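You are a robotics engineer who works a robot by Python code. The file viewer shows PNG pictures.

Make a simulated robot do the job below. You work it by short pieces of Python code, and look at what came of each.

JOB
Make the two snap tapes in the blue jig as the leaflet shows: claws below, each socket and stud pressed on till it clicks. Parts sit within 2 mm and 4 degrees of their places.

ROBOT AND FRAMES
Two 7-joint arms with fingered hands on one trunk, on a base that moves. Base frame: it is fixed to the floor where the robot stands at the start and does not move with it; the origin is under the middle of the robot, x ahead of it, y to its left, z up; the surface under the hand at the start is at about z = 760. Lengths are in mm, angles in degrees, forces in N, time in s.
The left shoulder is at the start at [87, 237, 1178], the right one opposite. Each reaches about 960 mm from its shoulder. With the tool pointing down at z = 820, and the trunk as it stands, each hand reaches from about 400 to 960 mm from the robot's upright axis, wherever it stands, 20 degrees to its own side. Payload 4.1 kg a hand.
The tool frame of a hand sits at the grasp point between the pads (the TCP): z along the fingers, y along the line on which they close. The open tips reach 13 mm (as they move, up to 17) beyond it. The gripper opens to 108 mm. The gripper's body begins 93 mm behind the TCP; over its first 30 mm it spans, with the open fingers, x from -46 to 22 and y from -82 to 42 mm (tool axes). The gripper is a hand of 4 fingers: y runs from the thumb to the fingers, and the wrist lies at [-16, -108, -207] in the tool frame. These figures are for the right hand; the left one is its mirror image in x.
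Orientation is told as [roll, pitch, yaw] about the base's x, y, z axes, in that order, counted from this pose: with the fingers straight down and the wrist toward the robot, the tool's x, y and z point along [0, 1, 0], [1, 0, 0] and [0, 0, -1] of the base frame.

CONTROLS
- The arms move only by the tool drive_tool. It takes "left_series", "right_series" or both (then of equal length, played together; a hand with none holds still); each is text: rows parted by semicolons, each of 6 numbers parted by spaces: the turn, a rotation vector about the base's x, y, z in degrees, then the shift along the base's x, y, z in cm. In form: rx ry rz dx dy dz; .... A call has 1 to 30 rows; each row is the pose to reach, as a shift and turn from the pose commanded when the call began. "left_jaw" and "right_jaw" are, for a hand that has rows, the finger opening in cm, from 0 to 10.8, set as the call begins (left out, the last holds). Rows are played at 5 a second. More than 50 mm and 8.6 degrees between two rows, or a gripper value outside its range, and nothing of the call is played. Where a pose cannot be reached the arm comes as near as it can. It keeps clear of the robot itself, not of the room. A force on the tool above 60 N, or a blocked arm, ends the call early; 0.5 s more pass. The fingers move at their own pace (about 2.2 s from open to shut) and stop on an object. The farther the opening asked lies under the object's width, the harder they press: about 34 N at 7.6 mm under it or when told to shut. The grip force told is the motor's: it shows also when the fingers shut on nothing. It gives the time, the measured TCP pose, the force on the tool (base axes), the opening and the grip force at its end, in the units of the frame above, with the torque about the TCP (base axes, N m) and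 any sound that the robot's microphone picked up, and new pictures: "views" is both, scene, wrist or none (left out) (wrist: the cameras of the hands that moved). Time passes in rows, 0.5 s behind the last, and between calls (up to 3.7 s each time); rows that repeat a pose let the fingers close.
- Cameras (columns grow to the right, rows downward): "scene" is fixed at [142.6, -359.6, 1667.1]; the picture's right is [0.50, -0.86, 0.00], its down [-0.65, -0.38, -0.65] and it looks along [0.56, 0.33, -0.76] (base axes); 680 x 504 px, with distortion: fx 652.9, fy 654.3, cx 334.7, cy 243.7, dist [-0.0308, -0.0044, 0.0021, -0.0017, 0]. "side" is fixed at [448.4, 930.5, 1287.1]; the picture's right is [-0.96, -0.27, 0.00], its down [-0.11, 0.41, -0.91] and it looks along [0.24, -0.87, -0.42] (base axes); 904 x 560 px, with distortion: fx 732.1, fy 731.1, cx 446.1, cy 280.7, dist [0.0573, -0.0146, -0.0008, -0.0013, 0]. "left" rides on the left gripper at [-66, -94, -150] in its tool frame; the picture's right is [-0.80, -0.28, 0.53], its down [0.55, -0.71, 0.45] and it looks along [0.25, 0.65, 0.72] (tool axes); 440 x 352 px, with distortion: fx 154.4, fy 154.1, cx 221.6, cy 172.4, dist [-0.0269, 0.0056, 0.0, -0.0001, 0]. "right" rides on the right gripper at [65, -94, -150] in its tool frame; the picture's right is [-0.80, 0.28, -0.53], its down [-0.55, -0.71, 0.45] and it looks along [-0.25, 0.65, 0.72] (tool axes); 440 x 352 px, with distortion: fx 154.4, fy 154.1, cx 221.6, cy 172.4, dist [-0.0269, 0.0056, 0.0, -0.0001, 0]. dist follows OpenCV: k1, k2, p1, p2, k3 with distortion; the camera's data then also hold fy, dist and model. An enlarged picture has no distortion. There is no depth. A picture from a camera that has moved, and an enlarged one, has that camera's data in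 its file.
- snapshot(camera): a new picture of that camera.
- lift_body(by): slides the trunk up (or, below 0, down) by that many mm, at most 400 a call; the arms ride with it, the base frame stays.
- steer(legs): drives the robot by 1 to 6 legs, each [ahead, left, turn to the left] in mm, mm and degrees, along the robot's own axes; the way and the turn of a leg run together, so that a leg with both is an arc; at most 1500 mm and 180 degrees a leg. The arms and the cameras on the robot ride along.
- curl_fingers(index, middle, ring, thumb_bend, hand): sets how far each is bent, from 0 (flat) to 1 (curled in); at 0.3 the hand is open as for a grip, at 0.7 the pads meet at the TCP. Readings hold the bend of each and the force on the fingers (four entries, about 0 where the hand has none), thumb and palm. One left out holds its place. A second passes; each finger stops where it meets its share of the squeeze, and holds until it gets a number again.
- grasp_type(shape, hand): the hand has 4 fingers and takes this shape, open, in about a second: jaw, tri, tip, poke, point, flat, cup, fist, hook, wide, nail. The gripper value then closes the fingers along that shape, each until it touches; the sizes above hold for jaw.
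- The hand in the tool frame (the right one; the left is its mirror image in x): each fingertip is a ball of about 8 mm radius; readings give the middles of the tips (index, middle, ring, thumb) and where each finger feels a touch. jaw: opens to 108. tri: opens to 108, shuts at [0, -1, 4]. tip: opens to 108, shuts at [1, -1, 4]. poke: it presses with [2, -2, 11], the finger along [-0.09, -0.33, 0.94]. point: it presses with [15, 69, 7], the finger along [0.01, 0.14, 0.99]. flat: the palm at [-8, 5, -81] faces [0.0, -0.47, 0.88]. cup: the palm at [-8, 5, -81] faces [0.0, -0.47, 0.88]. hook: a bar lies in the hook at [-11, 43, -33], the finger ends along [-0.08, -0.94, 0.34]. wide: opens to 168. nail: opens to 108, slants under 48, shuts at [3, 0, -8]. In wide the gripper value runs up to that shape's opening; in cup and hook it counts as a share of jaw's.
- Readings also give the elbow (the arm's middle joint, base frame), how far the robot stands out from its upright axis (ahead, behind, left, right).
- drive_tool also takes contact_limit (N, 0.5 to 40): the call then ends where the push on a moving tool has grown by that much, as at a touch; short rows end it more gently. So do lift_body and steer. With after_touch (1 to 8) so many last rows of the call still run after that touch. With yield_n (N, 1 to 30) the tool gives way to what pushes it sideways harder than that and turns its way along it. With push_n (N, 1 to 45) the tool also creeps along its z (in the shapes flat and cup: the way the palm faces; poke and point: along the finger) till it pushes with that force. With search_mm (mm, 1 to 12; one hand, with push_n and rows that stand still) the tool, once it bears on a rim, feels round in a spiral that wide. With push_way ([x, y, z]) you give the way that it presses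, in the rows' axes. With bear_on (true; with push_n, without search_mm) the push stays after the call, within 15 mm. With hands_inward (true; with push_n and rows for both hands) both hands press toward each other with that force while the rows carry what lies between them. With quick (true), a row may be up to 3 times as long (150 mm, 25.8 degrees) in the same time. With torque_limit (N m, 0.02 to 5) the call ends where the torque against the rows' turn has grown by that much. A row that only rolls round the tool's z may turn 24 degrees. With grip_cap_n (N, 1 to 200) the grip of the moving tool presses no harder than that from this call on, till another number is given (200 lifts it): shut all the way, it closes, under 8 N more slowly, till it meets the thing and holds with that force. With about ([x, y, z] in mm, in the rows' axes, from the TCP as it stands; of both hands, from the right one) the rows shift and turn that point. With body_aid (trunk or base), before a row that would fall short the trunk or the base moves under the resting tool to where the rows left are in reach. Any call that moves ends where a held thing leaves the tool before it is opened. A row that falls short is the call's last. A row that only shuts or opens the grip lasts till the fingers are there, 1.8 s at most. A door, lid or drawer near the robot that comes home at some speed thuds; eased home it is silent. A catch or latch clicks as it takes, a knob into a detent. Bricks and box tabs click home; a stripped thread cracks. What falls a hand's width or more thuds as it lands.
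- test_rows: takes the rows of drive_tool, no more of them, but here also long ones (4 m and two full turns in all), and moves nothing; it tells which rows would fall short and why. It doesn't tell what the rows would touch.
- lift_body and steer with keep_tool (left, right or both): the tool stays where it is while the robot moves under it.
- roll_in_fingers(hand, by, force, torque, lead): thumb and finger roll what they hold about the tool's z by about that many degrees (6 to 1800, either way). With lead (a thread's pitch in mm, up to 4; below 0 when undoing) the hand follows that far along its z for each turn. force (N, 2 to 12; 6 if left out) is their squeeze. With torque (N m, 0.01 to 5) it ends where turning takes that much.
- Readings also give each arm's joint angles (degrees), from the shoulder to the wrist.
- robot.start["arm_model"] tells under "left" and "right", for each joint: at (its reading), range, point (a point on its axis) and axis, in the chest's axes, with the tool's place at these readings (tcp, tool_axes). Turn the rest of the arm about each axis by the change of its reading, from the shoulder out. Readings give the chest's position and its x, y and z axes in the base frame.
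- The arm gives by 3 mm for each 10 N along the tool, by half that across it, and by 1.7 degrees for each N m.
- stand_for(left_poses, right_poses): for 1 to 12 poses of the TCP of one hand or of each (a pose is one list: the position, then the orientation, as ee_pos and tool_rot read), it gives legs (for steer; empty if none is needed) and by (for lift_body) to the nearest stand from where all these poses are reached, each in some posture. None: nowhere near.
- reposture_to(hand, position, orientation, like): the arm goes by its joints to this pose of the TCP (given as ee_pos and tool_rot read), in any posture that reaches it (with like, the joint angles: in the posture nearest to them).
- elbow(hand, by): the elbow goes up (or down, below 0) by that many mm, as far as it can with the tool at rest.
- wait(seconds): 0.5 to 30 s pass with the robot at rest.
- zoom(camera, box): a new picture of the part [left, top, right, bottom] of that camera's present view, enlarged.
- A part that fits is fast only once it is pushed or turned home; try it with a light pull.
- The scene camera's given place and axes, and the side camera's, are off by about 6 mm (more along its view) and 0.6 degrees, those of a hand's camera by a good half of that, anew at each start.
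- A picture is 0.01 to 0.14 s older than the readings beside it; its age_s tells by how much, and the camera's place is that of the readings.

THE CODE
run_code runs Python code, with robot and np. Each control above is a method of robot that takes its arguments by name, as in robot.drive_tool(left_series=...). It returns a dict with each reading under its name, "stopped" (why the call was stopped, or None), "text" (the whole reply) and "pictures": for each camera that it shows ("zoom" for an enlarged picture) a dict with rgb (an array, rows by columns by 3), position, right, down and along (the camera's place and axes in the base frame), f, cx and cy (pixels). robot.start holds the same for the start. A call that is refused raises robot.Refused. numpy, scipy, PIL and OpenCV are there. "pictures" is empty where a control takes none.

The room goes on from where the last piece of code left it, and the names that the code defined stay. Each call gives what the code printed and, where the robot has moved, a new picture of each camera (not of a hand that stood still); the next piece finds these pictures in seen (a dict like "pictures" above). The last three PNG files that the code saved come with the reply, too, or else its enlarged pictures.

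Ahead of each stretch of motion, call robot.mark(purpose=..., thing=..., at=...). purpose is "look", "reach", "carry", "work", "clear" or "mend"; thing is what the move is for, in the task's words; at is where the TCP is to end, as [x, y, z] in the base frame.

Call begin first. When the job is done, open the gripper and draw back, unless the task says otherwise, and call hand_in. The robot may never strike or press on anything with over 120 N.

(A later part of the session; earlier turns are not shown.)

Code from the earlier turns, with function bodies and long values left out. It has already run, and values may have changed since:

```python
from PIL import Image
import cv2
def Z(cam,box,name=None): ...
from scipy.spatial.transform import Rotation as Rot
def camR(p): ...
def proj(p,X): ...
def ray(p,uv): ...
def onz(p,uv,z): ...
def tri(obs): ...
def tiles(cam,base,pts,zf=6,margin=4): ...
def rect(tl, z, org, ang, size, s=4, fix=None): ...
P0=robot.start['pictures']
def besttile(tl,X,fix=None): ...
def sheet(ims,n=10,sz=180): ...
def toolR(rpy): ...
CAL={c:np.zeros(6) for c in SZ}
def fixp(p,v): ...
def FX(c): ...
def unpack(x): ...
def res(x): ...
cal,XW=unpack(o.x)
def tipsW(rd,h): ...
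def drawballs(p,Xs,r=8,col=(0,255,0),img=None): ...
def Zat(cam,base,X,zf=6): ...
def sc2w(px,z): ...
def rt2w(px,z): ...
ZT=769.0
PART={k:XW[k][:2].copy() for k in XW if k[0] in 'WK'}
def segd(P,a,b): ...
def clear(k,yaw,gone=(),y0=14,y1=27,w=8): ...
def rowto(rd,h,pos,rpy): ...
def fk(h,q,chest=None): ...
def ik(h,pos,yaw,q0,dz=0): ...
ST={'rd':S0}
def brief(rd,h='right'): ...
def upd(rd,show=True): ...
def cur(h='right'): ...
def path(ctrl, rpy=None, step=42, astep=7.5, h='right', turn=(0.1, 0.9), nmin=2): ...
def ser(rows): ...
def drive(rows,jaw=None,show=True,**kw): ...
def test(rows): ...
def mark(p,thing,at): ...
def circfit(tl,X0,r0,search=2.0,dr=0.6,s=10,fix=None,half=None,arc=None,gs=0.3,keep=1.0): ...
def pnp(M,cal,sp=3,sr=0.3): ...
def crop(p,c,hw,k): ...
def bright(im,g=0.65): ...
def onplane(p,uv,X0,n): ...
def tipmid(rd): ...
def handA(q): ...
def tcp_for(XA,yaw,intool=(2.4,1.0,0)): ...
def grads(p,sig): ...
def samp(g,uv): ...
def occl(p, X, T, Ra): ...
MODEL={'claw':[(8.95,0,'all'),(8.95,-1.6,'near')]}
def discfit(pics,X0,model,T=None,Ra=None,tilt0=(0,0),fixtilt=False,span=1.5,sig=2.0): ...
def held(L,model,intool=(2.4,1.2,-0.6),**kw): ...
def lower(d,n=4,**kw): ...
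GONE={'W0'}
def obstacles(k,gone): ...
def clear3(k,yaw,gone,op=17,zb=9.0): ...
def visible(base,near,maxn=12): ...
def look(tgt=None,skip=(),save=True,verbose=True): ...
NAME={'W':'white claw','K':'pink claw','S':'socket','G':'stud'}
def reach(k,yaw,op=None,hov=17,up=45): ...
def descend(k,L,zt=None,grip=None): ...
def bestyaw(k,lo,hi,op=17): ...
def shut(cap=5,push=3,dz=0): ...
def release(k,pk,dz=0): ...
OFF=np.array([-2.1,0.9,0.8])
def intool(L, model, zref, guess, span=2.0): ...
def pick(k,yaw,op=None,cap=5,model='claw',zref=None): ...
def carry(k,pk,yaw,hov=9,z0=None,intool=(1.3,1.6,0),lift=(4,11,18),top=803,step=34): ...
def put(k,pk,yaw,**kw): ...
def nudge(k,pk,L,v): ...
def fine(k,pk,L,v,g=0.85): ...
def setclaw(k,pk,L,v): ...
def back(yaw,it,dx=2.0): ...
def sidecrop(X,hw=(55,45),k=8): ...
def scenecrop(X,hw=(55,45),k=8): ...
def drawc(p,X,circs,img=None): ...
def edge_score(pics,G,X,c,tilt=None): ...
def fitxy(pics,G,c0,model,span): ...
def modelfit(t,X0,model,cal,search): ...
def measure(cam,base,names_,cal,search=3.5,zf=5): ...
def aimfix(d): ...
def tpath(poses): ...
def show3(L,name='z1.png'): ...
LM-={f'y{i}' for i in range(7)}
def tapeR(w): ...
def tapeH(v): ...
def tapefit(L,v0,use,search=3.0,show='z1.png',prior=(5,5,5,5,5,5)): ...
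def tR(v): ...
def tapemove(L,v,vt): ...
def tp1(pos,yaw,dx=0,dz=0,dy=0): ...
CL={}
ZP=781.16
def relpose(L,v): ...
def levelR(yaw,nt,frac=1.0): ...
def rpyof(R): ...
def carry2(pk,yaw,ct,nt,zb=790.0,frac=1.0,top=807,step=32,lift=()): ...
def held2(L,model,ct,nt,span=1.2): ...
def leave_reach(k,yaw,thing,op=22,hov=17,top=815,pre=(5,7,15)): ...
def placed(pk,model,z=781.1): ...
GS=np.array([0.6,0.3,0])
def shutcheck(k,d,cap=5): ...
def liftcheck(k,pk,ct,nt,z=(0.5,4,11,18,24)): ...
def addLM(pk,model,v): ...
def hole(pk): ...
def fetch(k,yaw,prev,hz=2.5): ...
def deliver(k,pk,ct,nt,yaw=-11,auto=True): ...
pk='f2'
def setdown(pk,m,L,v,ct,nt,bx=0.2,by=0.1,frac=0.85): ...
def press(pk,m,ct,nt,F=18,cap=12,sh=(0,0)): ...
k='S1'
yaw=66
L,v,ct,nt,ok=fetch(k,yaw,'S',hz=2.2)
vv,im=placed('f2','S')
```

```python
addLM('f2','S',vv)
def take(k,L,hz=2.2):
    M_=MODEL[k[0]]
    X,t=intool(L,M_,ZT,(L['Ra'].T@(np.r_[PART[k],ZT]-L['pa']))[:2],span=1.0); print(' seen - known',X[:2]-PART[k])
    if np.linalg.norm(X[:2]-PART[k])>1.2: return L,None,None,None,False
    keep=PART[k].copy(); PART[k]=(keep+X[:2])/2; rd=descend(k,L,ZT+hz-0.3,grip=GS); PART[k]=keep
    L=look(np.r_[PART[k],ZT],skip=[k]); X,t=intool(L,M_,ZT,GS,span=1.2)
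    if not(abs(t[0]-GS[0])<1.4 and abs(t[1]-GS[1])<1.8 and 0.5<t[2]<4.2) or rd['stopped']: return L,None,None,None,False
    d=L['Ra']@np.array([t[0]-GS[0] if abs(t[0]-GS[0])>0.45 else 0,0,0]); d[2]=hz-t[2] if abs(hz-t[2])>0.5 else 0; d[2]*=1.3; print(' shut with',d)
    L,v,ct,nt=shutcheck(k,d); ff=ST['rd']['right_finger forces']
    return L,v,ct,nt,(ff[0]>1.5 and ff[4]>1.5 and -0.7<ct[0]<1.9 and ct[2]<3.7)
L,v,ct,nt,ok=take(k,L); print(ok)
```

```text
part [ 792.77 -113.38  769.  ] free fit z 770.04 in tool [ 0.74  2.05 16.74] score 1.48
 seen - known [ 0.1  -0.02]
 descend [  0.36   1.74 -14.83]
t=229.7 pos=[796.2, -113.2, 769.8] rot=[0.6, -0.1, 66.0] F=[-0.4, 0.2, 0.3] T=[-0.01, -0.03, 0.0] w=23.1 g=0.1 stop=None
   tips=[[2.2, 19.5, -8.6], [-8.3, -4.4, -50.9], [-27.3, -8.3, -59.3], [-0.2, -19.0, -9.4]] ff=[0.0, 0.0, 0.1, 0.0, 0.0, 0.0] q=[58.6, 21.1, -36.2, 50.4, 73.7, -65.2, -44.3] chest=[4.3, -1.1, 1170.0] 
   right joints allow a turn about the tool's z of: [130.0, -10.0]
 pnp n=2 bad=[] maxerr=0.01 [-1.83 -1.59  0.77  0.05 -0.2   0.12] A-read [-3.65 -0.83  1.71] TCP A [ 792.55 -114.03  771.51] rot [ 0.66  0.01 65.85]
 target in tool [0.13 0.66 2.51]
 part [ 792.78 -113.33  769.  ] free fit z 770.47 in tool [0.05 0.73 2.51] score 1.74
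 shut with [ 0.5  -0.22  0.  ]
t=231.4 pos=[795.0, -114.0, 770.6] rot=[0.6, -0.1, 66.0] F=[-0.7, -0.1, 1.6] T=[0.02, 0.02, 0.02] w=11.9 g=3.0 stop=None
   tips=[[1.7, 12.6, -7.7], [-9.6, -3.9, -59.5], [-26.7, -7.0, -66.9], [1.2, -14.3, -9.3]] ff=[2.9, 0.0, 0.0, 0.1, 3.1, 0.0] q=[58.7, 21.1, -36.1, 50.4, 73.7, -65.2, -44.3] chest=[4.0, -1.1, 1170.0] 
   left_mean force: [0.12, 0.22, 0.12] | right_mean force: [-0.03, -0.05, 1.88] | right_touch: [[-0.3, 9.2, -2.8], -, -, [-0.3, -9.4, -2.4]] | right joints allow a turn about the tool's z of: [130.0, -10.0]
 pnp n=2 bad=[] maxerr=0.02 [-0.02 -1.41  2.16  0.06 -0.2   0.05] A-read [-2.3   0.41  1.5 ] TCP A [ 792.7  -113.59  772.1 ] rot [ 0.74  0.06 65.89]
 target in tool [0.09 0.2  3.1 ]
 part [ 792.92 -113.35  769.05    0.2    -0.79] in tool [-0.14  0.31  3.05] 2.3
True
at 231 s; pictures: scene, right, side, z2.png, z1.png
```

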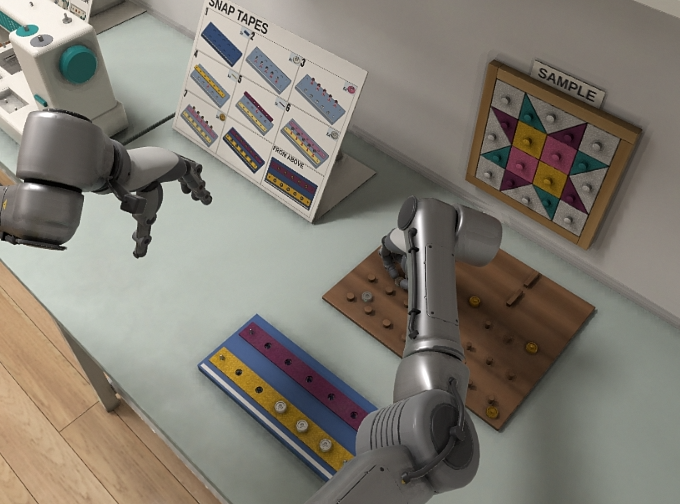

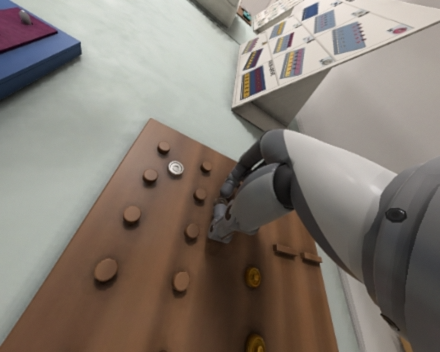

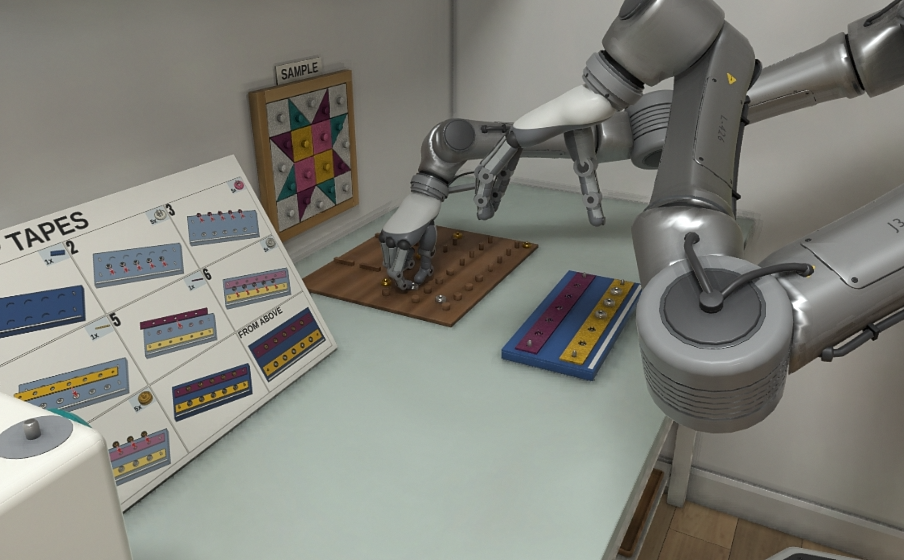

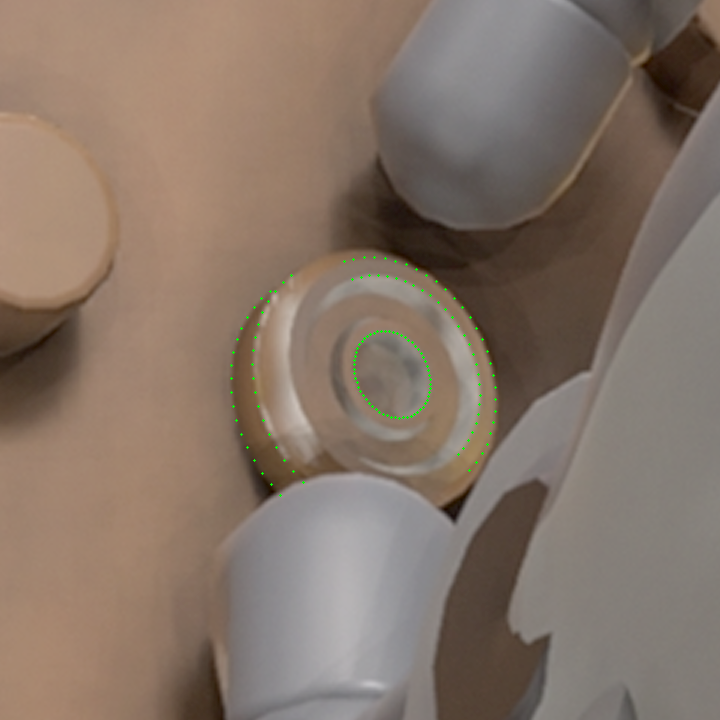

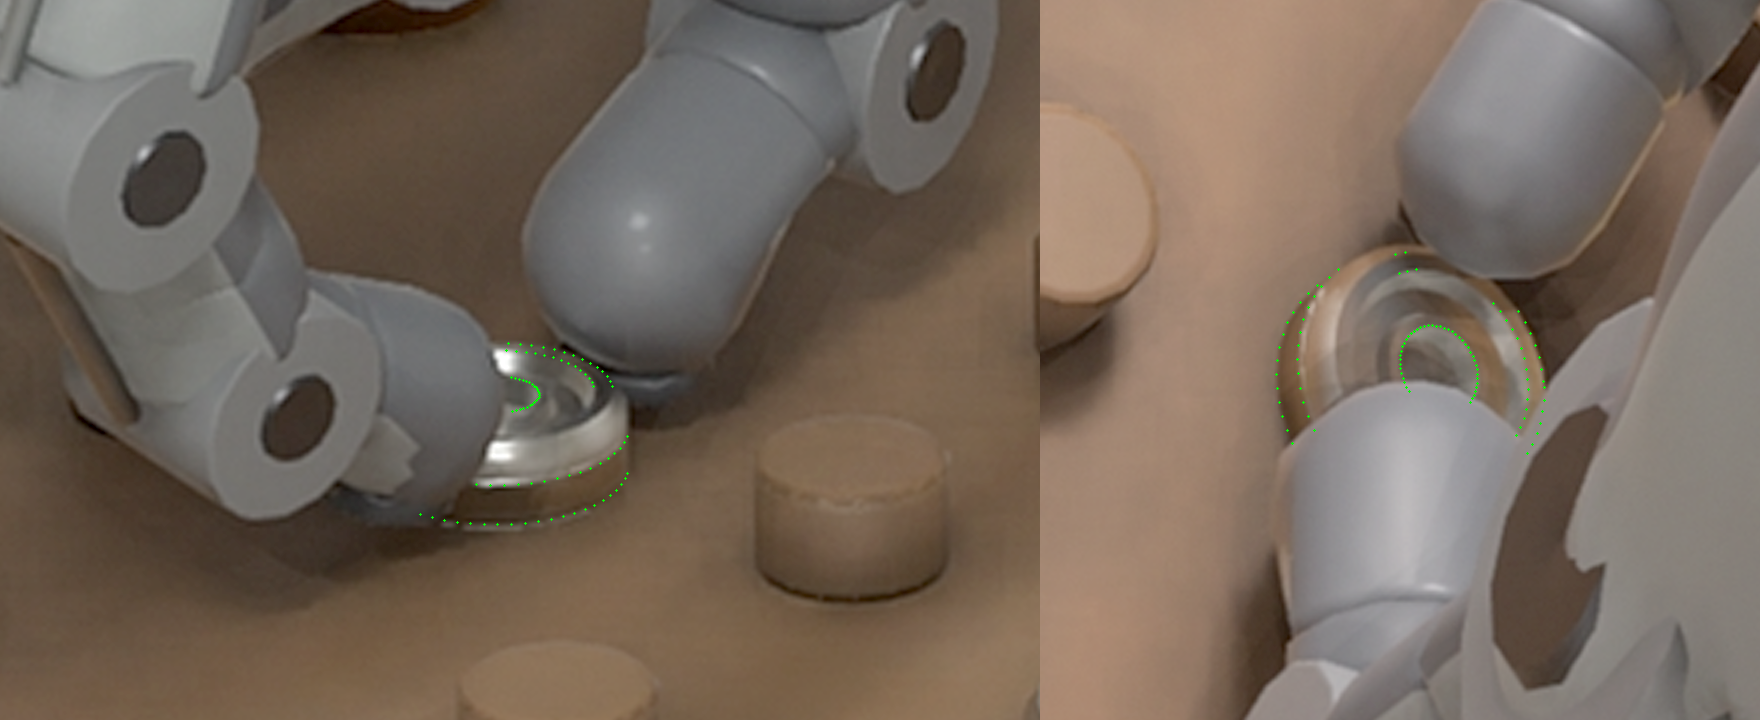

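```python
def carry2(L0,pk,yaw,ct,nt,zb=791.0,frac=1.0,top=807,step=32,lift=()):
    p0,_=cur(); off=0.3*OFF+0.7*(L0['pa']-p0); off[2]-=0.5
    R=levelR(yaw,nt,frac); tgt=np.r_[CL[pk][:2],zb]-R@ct-off; u=(tgt-p0)[:2]; u/=np.linalg.norm(u)
    hz=lift[-1] if len(lift) else 0; h=np.array([0,0,hz])
    rows=path([np.r_[p0[:2]+14*u,top]-h,np.r_[tgt[:2]-8*u,top+4]-h,tgt-h],rpyof(R),step=step,turn=(0.08,0.85)); rows[:,5]+=hz/10
    if hz: rows=np.vstack([[[0,0,0,0,0,z/10] for z in lift],rows])
    if not test(rows): return None
    drive(rows); return look(CL[pk],skip=[hole(pk)])
def deliver(L0,k,pk,ct,nt,yaw=-11,auto=True):
    m=k[0]; mark('carry',NAME[m],tcp_for(np.r_[CL[pk][:2],ZP+4.2],yaw,(0.5,0.4,0)))
    ct=np.r_[ct[0]-0.2,ct[1],max(ct[2]+0.3,3.4)]
    L=carry2(L0,pk,yaw,ct,nt,lift=(3,9,16),frac=0); GONE.add(k)
    if L is None: return None,None,ct,nt,None
    v,ct,nt=held2(L,MODEL[m],ct,nt,span=1.3); e=v[:3]-CL[pk]; print(' hover err',e); ff=ST['rd']['right_finger forces']
    if not(auto and ff[0]>1 and ff[4]>1 and np.linalg.norm(e[:2])<3 and np.hypot(*v[3:5])<6 and L['n']>=3): return L,v,ct,nt,None
    L,v,ct,nt,ok=setdown(pk,m,L,v,ct,nt,bx=0.1,by=0.3)
    if not ok: return L,v,ct,nt,None
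    return press(pk,m,ct,nt)
pk='f1'; L,v,ct,nt,h=deliver(L,k,pk,ct,nt,yaw=8)
```

```text
test: every row is in reach
t=235.9 pos=[497.1, -24.3, 794.5] rot=[-0.4, 0.2, 8.0] F=[0.5, 0.4, 0.0] T=[0.02, 0.01, 0.03] w=10.4 g=2.7 stop=None
   tips=[[3.3, 12.8, -6.9], [-8.4, -4.6, -58.1], [-26.9, -6.3, -66.1], [1.2, -14.3, -9.3]] ff=[2.8, 0.0, 0.0, 0.1, 2.7, 0.1] q=[21.8, 14.5, -52.3, 123.6, -3.4, -100.9, 51.9] chest=[4.9, 0.5, 1168.6] 
   right_touch: [[-0.7, 9.1, 0.5], -, -, [-0.8, -8.5, -1.1]] | right joints allow a turn about the tool's z of: [30.0, -270.0]
 pnp n=5 bad=[] maxerr=0.17 [-1.39  1.5   1.06  0.31 -0.03  0.09] A-read [-3.12  0.54  0.39] TCP A [493.98 -23.76 794.89] rot [-0.28  0.    7.95]
 target in tool [-0.58  0.14 10.55]
part [494.23 -23.99 791.15  -5.98   3.67] score 3.82 in tool [-0.24  0.21  3.74]
 hover err [0.01 0.37 6.81]
at 236 s; pictures: scene, right, side, z1.png
```

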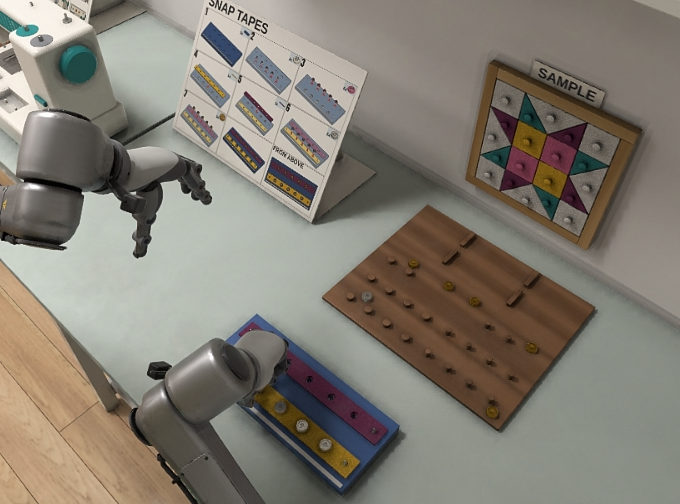

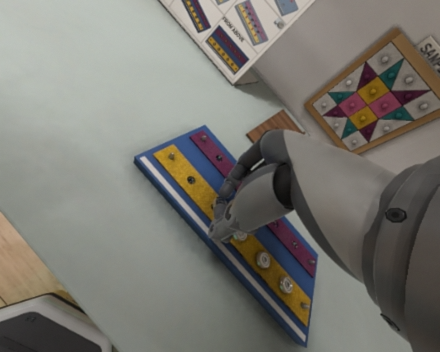

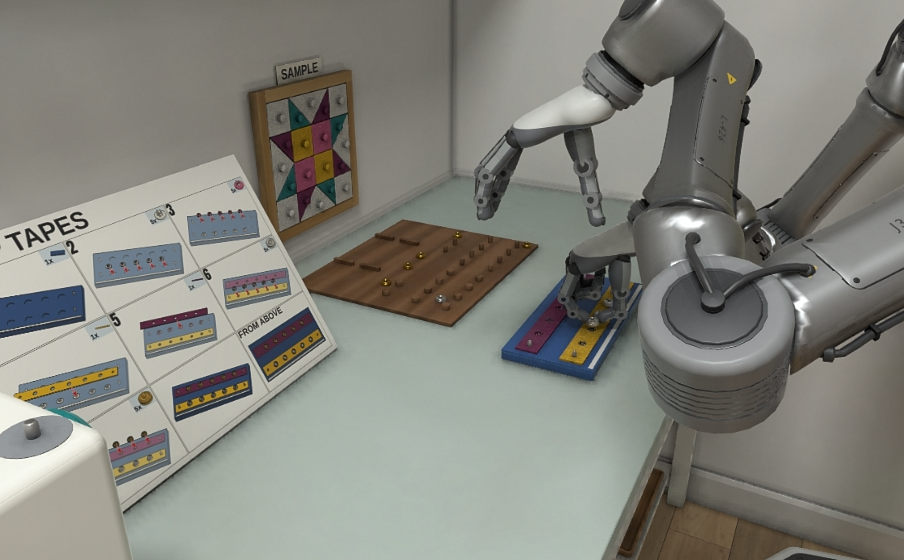

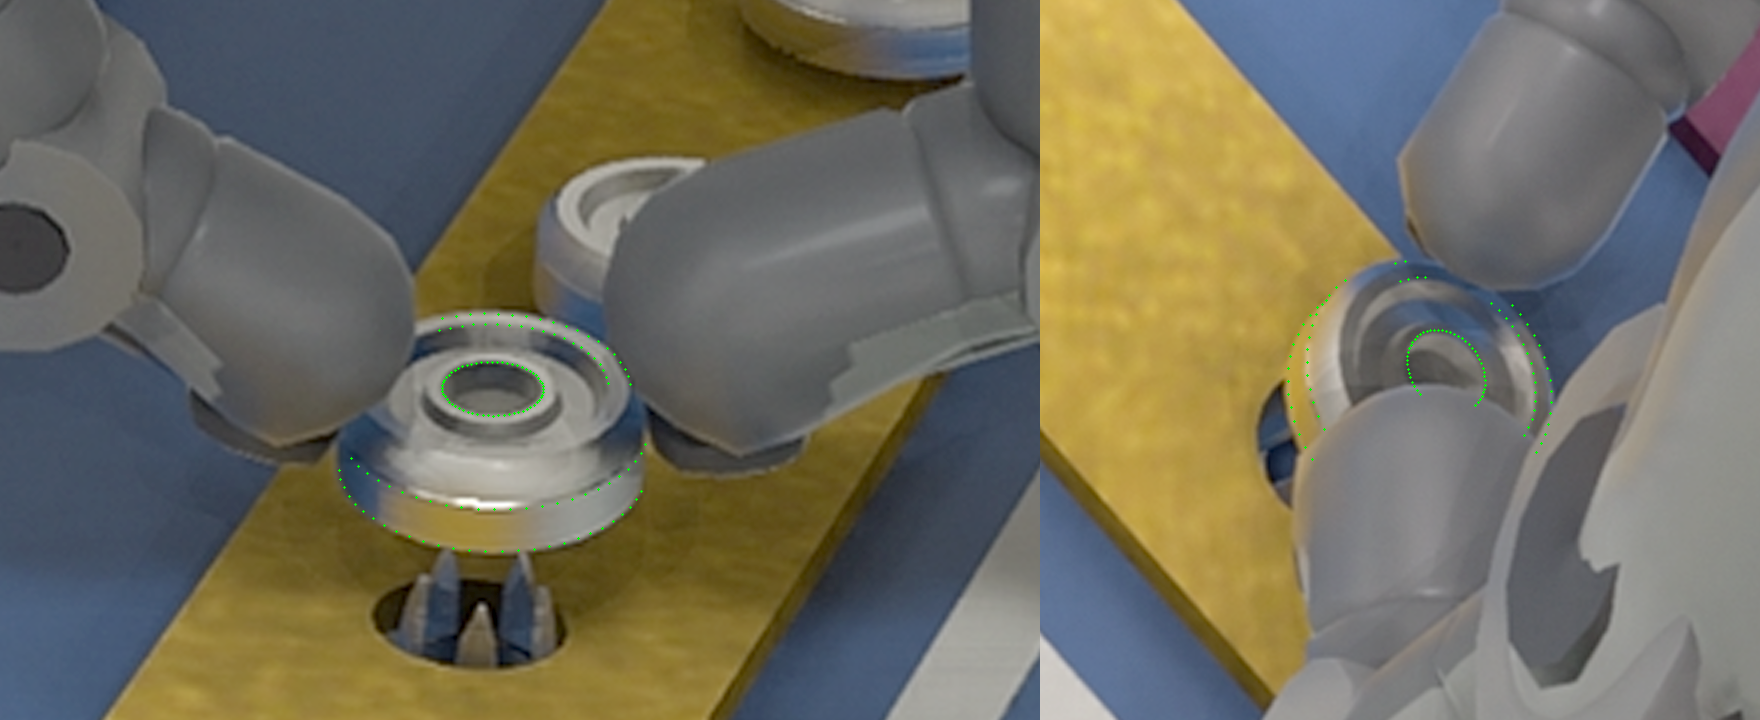

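```python
L,v,ct,nt,ok=setdown(pk,'S',L,v,ct,nt,bx=-0.1,by=0.6,frac=0.75)
if ok: L,v,ct,nt,h=press(pk,'S',ct,nt)
```

```text
lower [ -0.29  -0.06 -10.3 ] [ 4.49 -2.75 -0.  ]
t=237.8 pos=[495.9, -25.1, 784.7] rot=[3.7, -3.5, 8.0] F=[-0.1, 0.4, 0.8] T=[-0.02, -0.01, 0.01] w=10.8 g=2.7 stop=stopped in row 6 (right hand): the force on the tool changed by as much as was asked; the commanded pose now lies on the row's line, as far along as the tool got
   tips=[[3.3, 12.8, -6.9], [-8.4, -4.6, -58.1], [-26.9, -6.3, -66.1], [1.2, -14.3, -9.3]] ff=[3.4, 0.0, 0.1, 0.0, 2.9, 0.0] q=[18.5, 16.9, -52.5, 124.5, -5.3, -93.1, 54.0] chest=[4.8, 0.4, 1168.2] 
   right_touch: [[-1.3, 9.8, 0.2], -, -, [-0.6, -9.1, -1.3]] | right joints allow a turn about the tool's z of: [50.0, -330.0] | stopped in row 6 (right hand): the force on the tool changed by as much as was asked; the commanded pose now lies on the row's line, as far along as the tool got
 pnp n=6 bad=[] maxerr=0.14 [-2.4   0.61  1.55  0.34 -0.06  0.08] A-read [-1.16  0.88  1.08] TCP A [494.74 -24.22 785.78] rot [ 3.86 -3.67  7.88]
 target in tool [-0.17 -0.63  1.4 ]
part [495.08 -23.98 782.19  -0.12  -0.02] score 3.8 in tool [-0.05  0.14  3.62]
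 err [0.87 0.39 1.03]
at 238 s; pictures: scene, right, side, z1.png
```

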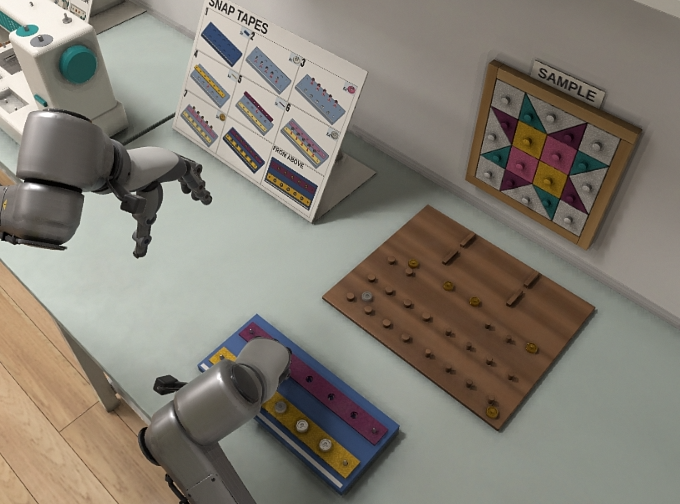

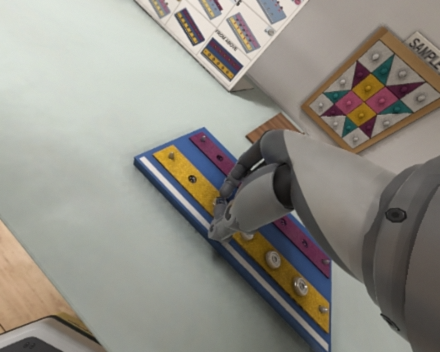

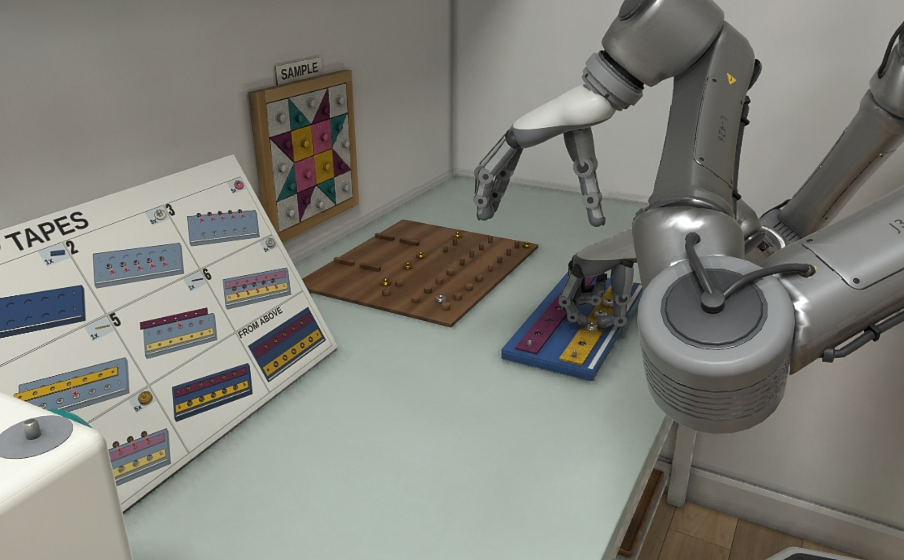

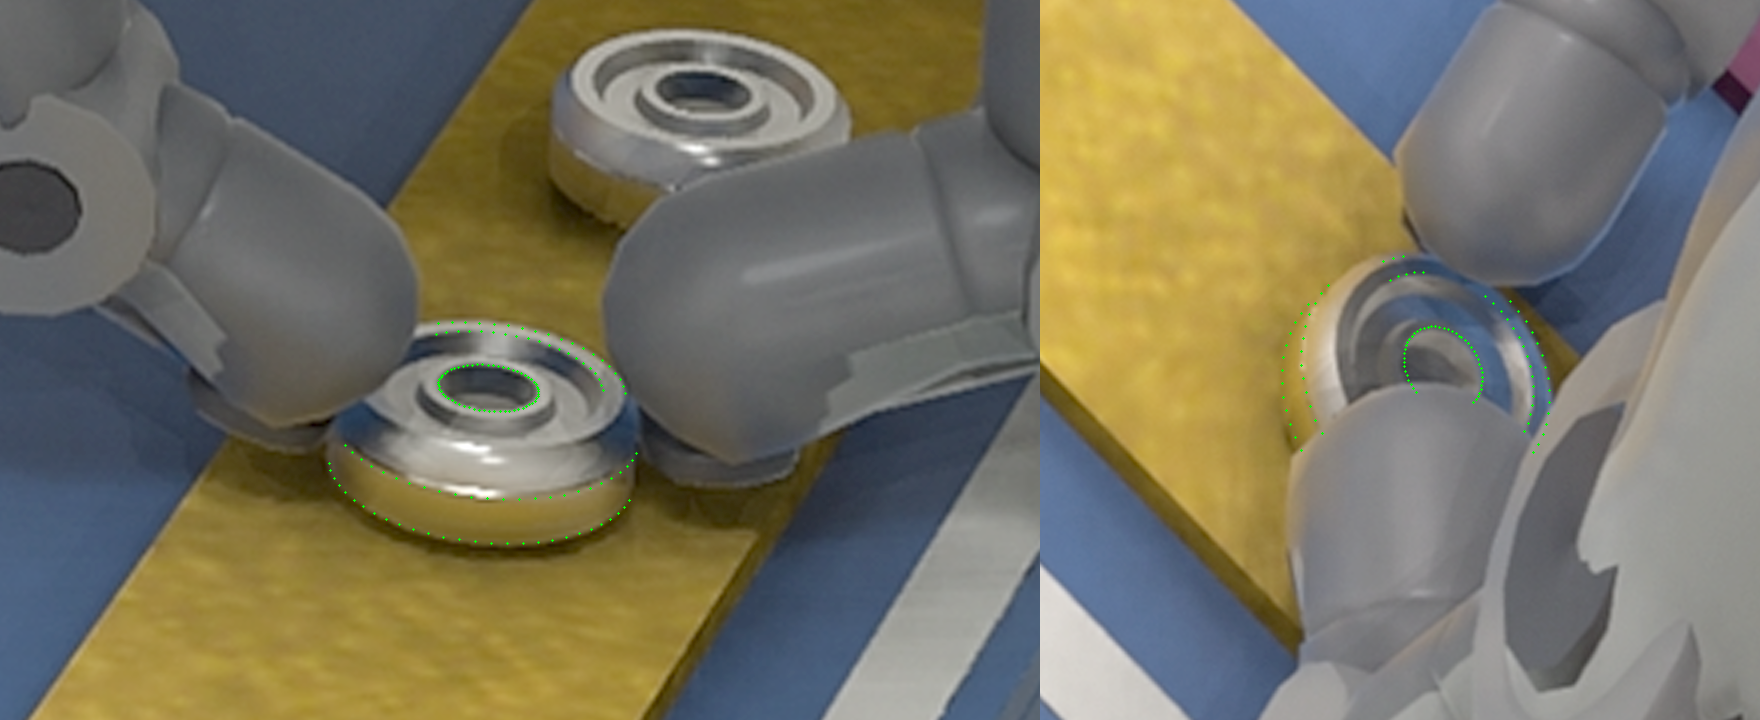

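```python
L,v,ct,nt,h=press(pk,'S',ct,nt,sh=(-0.8,0))
```

```text
t=239.2 pos=[495.9, -23.8, 782.0] rot=[4.0, -3.8, 8.0] F=[0.4, 0.6, 16.7] T=[0.01, -0.04, 0.0] w=14.2 g=5.0 stop=None
   tips=[[1.8, 12.5, -8.3], [-8.9, -3.6, -57.1], [-26.9, -6.3, -66.1], [1.3, -13.9, -10.4]] ff=[14.6, 0.0, 0.0, 0.0, 13.8, 0.0] q=[18.1, 17.0, -52.7, 124.1, -5.9, -92.0, 54.1] chest=[2.7, 0.3, 1167.9] 
   left_mean force: [0.02, -0.11, -0.1] | right_mean force: [-0.02, -0.14, 15.1] | right_touch: [[-0.1, 9.1, -1.5], -, -, [-0.3, -7.8, -1.9]] | right joints allow a turn about the tool's z of: [50.0, -330.0] | heard: snap
 HEARD snap
 pnp n=6 bad=[] maxerr=0.13 [-2.01  0.73  0.54  0.28 -0.1   0.12] A-read [-2.22  0.15  0.94] TCP A [493.68 -23.65 782.94] rot [ 3.98 -4.02  7.89]
 target in tool [-0.69  0.53 -1.41]
part [494.22 -23.55 780.94  -0.     0.63] score 3.6 in tool [-0.12  0.4   2.03]
 err [ 0.    0.81 -0.22]
at 239 s; pictures: scene, right, side, z1.png
```

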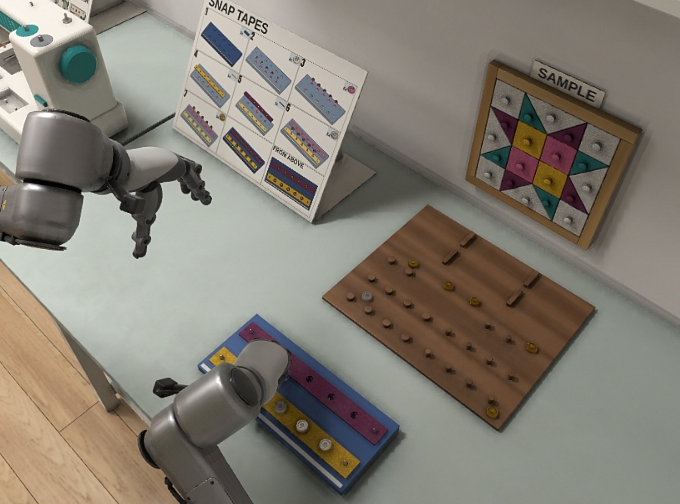

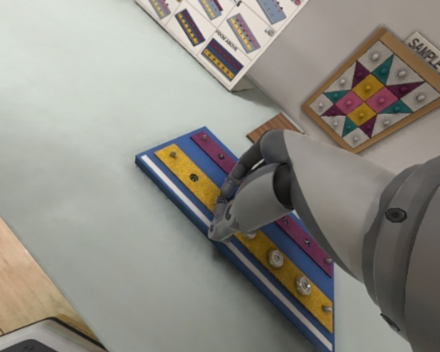

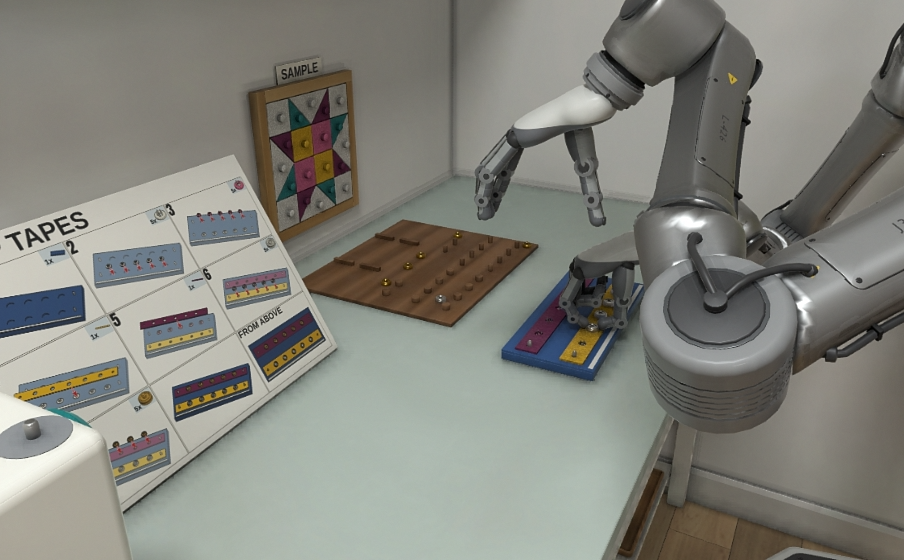

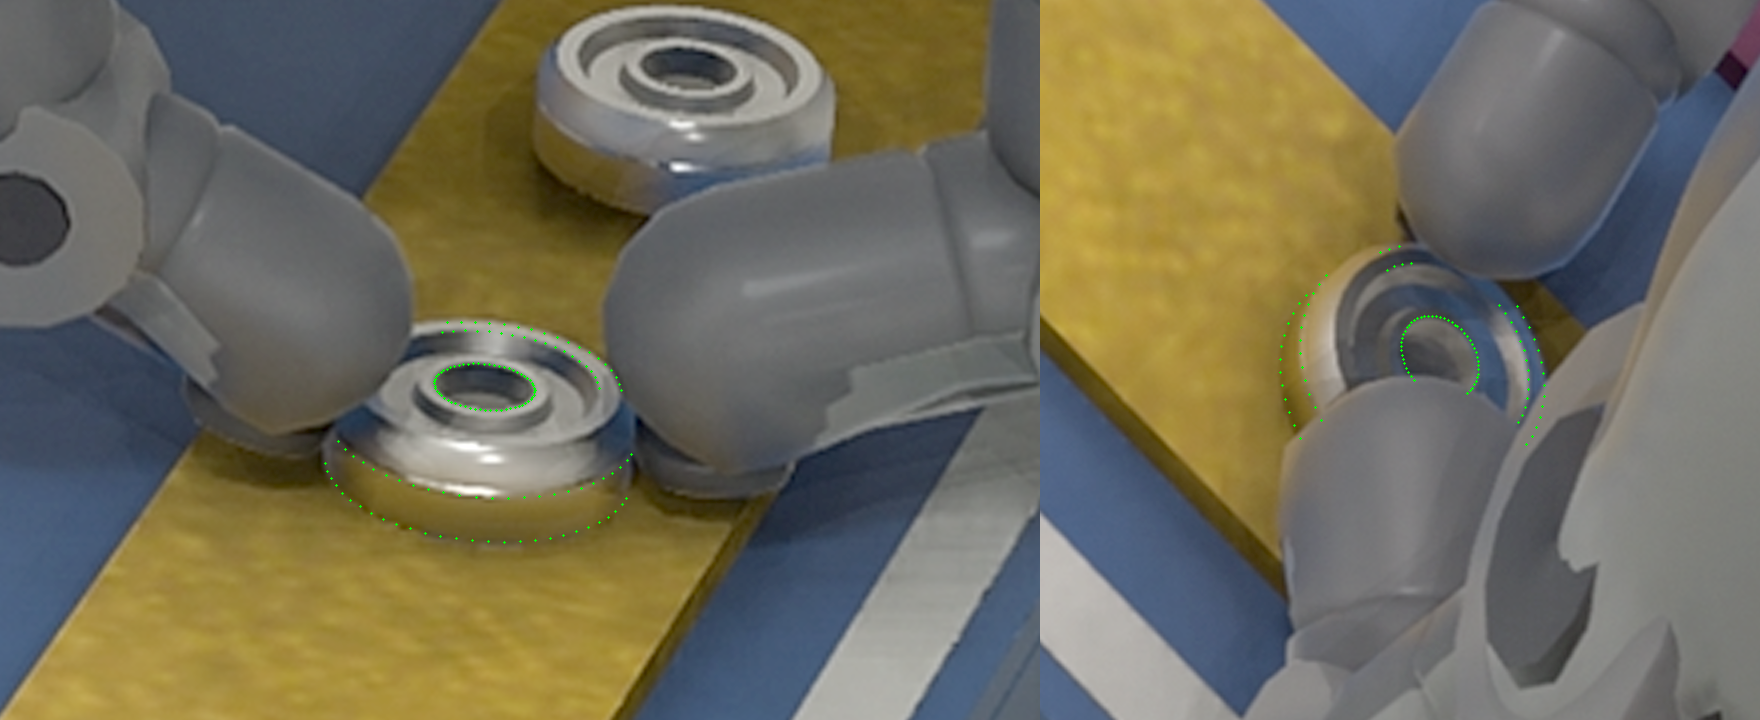

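```python
k='S0'; yaw=bestyaw(k,-22,-6,op=22)
L=leave_reach(k,yaw,NAME['S']); print(list(L['M']))
vv,im=placed('f1','S'); Image.fromarray(im).save('z3.png'); addLM('f1','S',vv)
if L['n']>=3: L,v,ct,nt,ok=take(k,L); print(ok)
```

```text
yaw -14 clear 5.0
test: every row is in reach
t=242.8 pos=[738.9, -81.4, 787.0] rot=[0.0, 0.0, -14.3] F=[0.3, 0.4, 0.2] T=[0.01, 0.0, 0.01] w=21.3 g=0.0 stop=None
   tips=[[2.9, 19.0, -6.6], [-9.7, -4.3, -50.2], [-27.6, -7.0, -60.3], [-0.3, -19.4, -8.8]] ff=[0.0, 0.1, 0.1, 0.0, 0.0, 0.1] q=[43.3, 13.0, -40.5, 80.9, 5.6, -85.6, 62.1] chest=[5.3, 1.3, 1168.4] 
   right joints allow a turn about the tool's z of: [80.0, -120.0]
 pnp n=1 bad=[] maxerr=0.0 [-1.95  0.04 -0.29 -0.01 -0.19  0.11] A-read [-2.8   3.77  1.38] TCP A [736.1  -77.63 788.38] rot [  0.06   0.09 -14.53]
 target in tool [-1.8   0.38 19.38]
['G4']
 placed f1 [494.08 -23.91 781.15   0.13  -0.01] vs pocket [-0.15 -0.49] 5.81
at 243 s; pictures: scene, right, side, z1.png, z3.png
```

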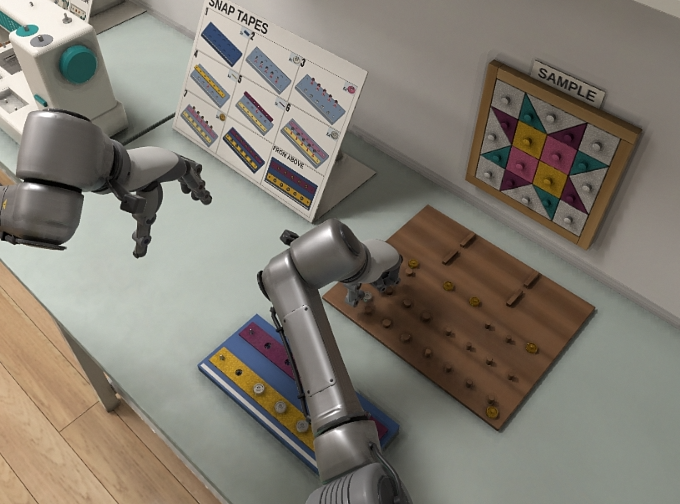

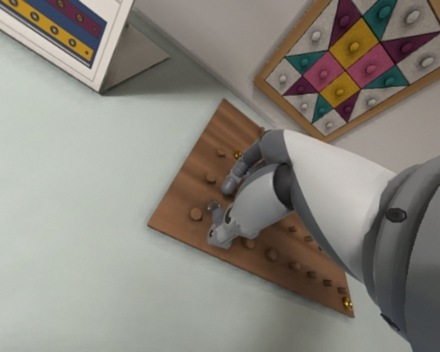

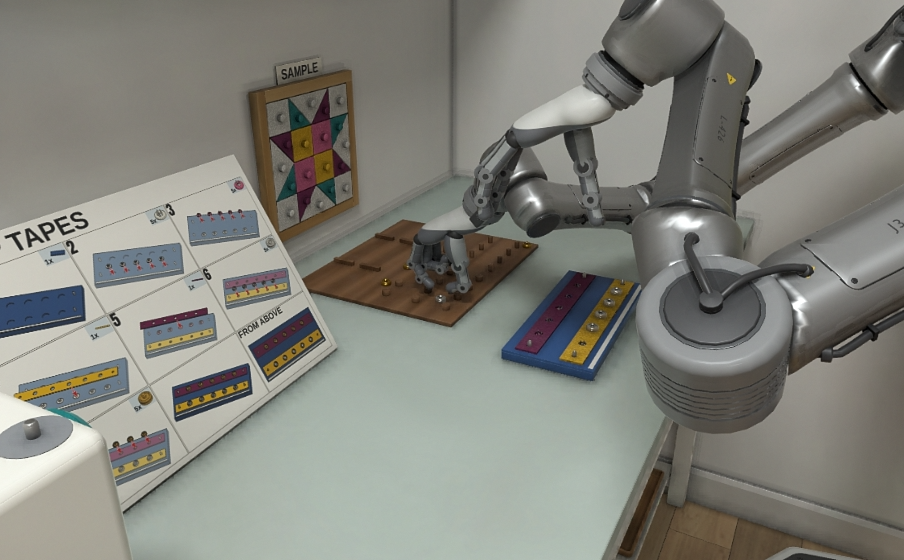

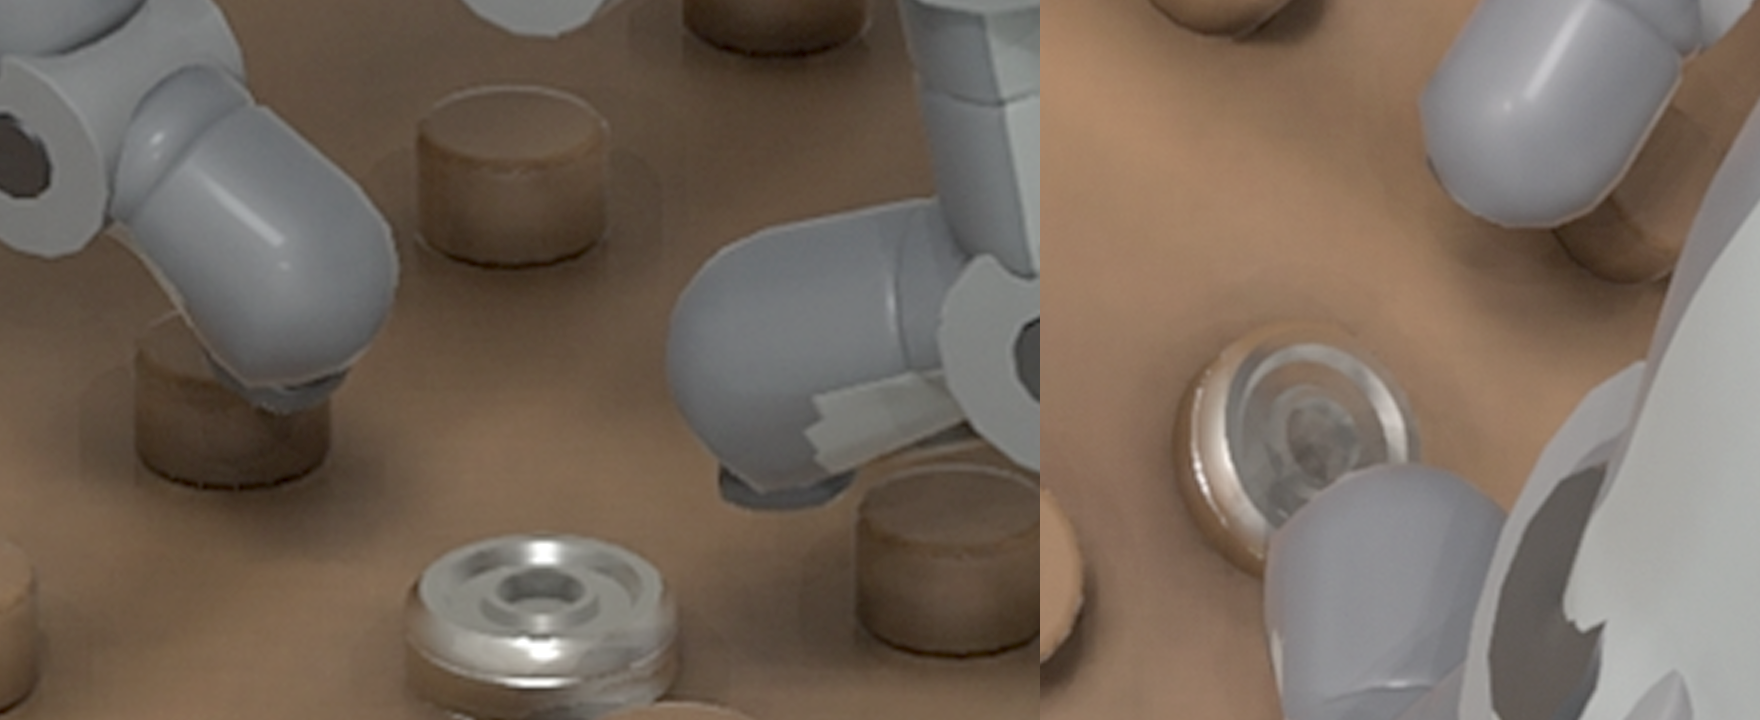

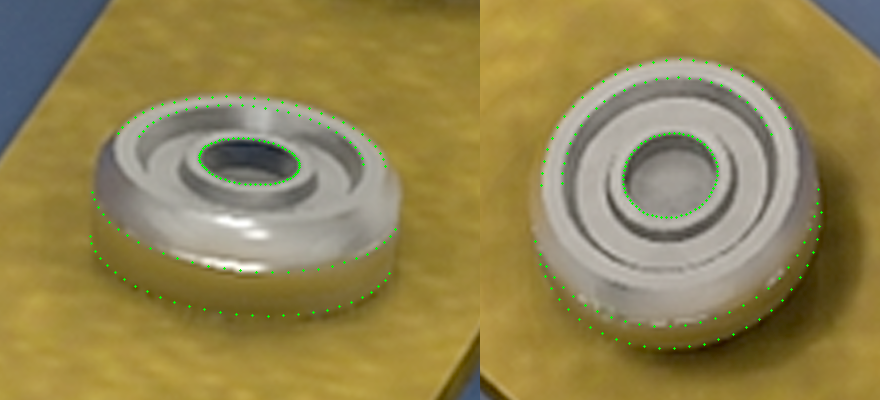

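```python
look0=look
def look2(k,z=None,posts=True):
    L=look0(np.r_[PART[k],ZT],skip=[k],verbose=False); base=L['base']; M=dict(L['M']); X0=np.r_[PART[k],ZT]
    raw=Zat('right',L['q'],[X0],6); w=fixp(raw,L['v']); w=crop(w,proj(w,X0+[0,0,4])[0],(90,90),3)
    vv_,s,ims=discfit([w],X0,MODEL[k[0]],L['T'],L['Ra'],fixtilt=True,span=2.5); Image.fromarray(ims[0]).save('z2.png')
    M[k]=dict(raw=raw,uv=proj(fixp(raw,L['v']),vv_[:3]+[0,0,4.5])[0])
    if posts:
        keep=set(LM); LM.clear(); LM.update(n for n in XW if n[0]=='q' and np.linalg.norm(XW[n][:2]-PART[k])<150)
        names=visible(base,np.array(ST['rd']['right_ee_pos'])); LM.clear(); LM.update(keep)
        v,e=pnp(M,CAL['right'],sp=1.2,sr=0.1); print('  without posts',handA(fixp(base,v))[0])
        M.update(measure('right',base,names,v,search=1.5))
    v,e=pnp(M,CAL['right'],sp=1.2,sr=0.1); q=fixp(base,v); pa,Ra=handA(q); print('  pnp',e,'A',pa,'A-read',pa-ST['rd']['right_ee_pos'],'part in tool',Ra.T@(X0-pa))
    T=pa+np.array(ST['rd']['right_fingertips'])@Ra.T; c=(T[0]+T[3])/2-[0,0,3]
    sa=fixp(Zat('side',fixp(P0['side'],CAL['side']),[c]),CAL['side']); wa=fixp(Zat('right',q,[c],6),v)
    sa2=crop(sa,proj(sa,c)[0],(130,90),4); wa2=crop(wa,proj(wa,c)[0]+[-12,0],(120,120),3)
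    return dict(base=base,v=v,q=q,pa=pa,Ra=Ra,sa=sa,wa=wa,sa2=sa2,wa2=wa2,M=M,T=T,n=len(M))
L=look2(k)
X,t=intool(L,MODEL['S'],ZT,(L['Ra'].T@(np.r_[PART[k],ZT]-L['pa']))[:2],span=1.0); print(X[:2]-PART[k])
im=bright(L['sa2']['rgb']).copy()
for T_ in L['T'][[0,3]]:
    u=proj(L['sa2'],T_)[0]; cv2.circle(im,(int(u[0]),int(u[1])),int(8*L['sa2']['f']/np.dot(T_-L['sa2']['position'],L['sa2']['along'])),(0,255,0),1)
Image.fromarray(im).save('z1.png')
```

```text
without posts [735.54 -79.7  787.26]
  pnp {'G4': np.float64(0.05), 'S0': np.float64(0.23), 'q0': np.float64(0.3), 'q4': np.float64(0.17), 'q2': np.float64(0.6), 'q8': np.float64(0.2), 'q3': np.float64(0.63), 'q10': np.float64(0.04), 'q14': np.float64(0.38)} A [736.18 -80.07 786.22] A-read [-2.72  1.33 -0.78] part in tool [ 0.61 -0.33 17.22]
 part [736.1  -79.29 769.  ] free fit z 769.01 in tool [ 0.79 -0.26 17.22] score 1.3
[0.12 0.16]
at 243 s; pictures: z2.png, z1.png
```

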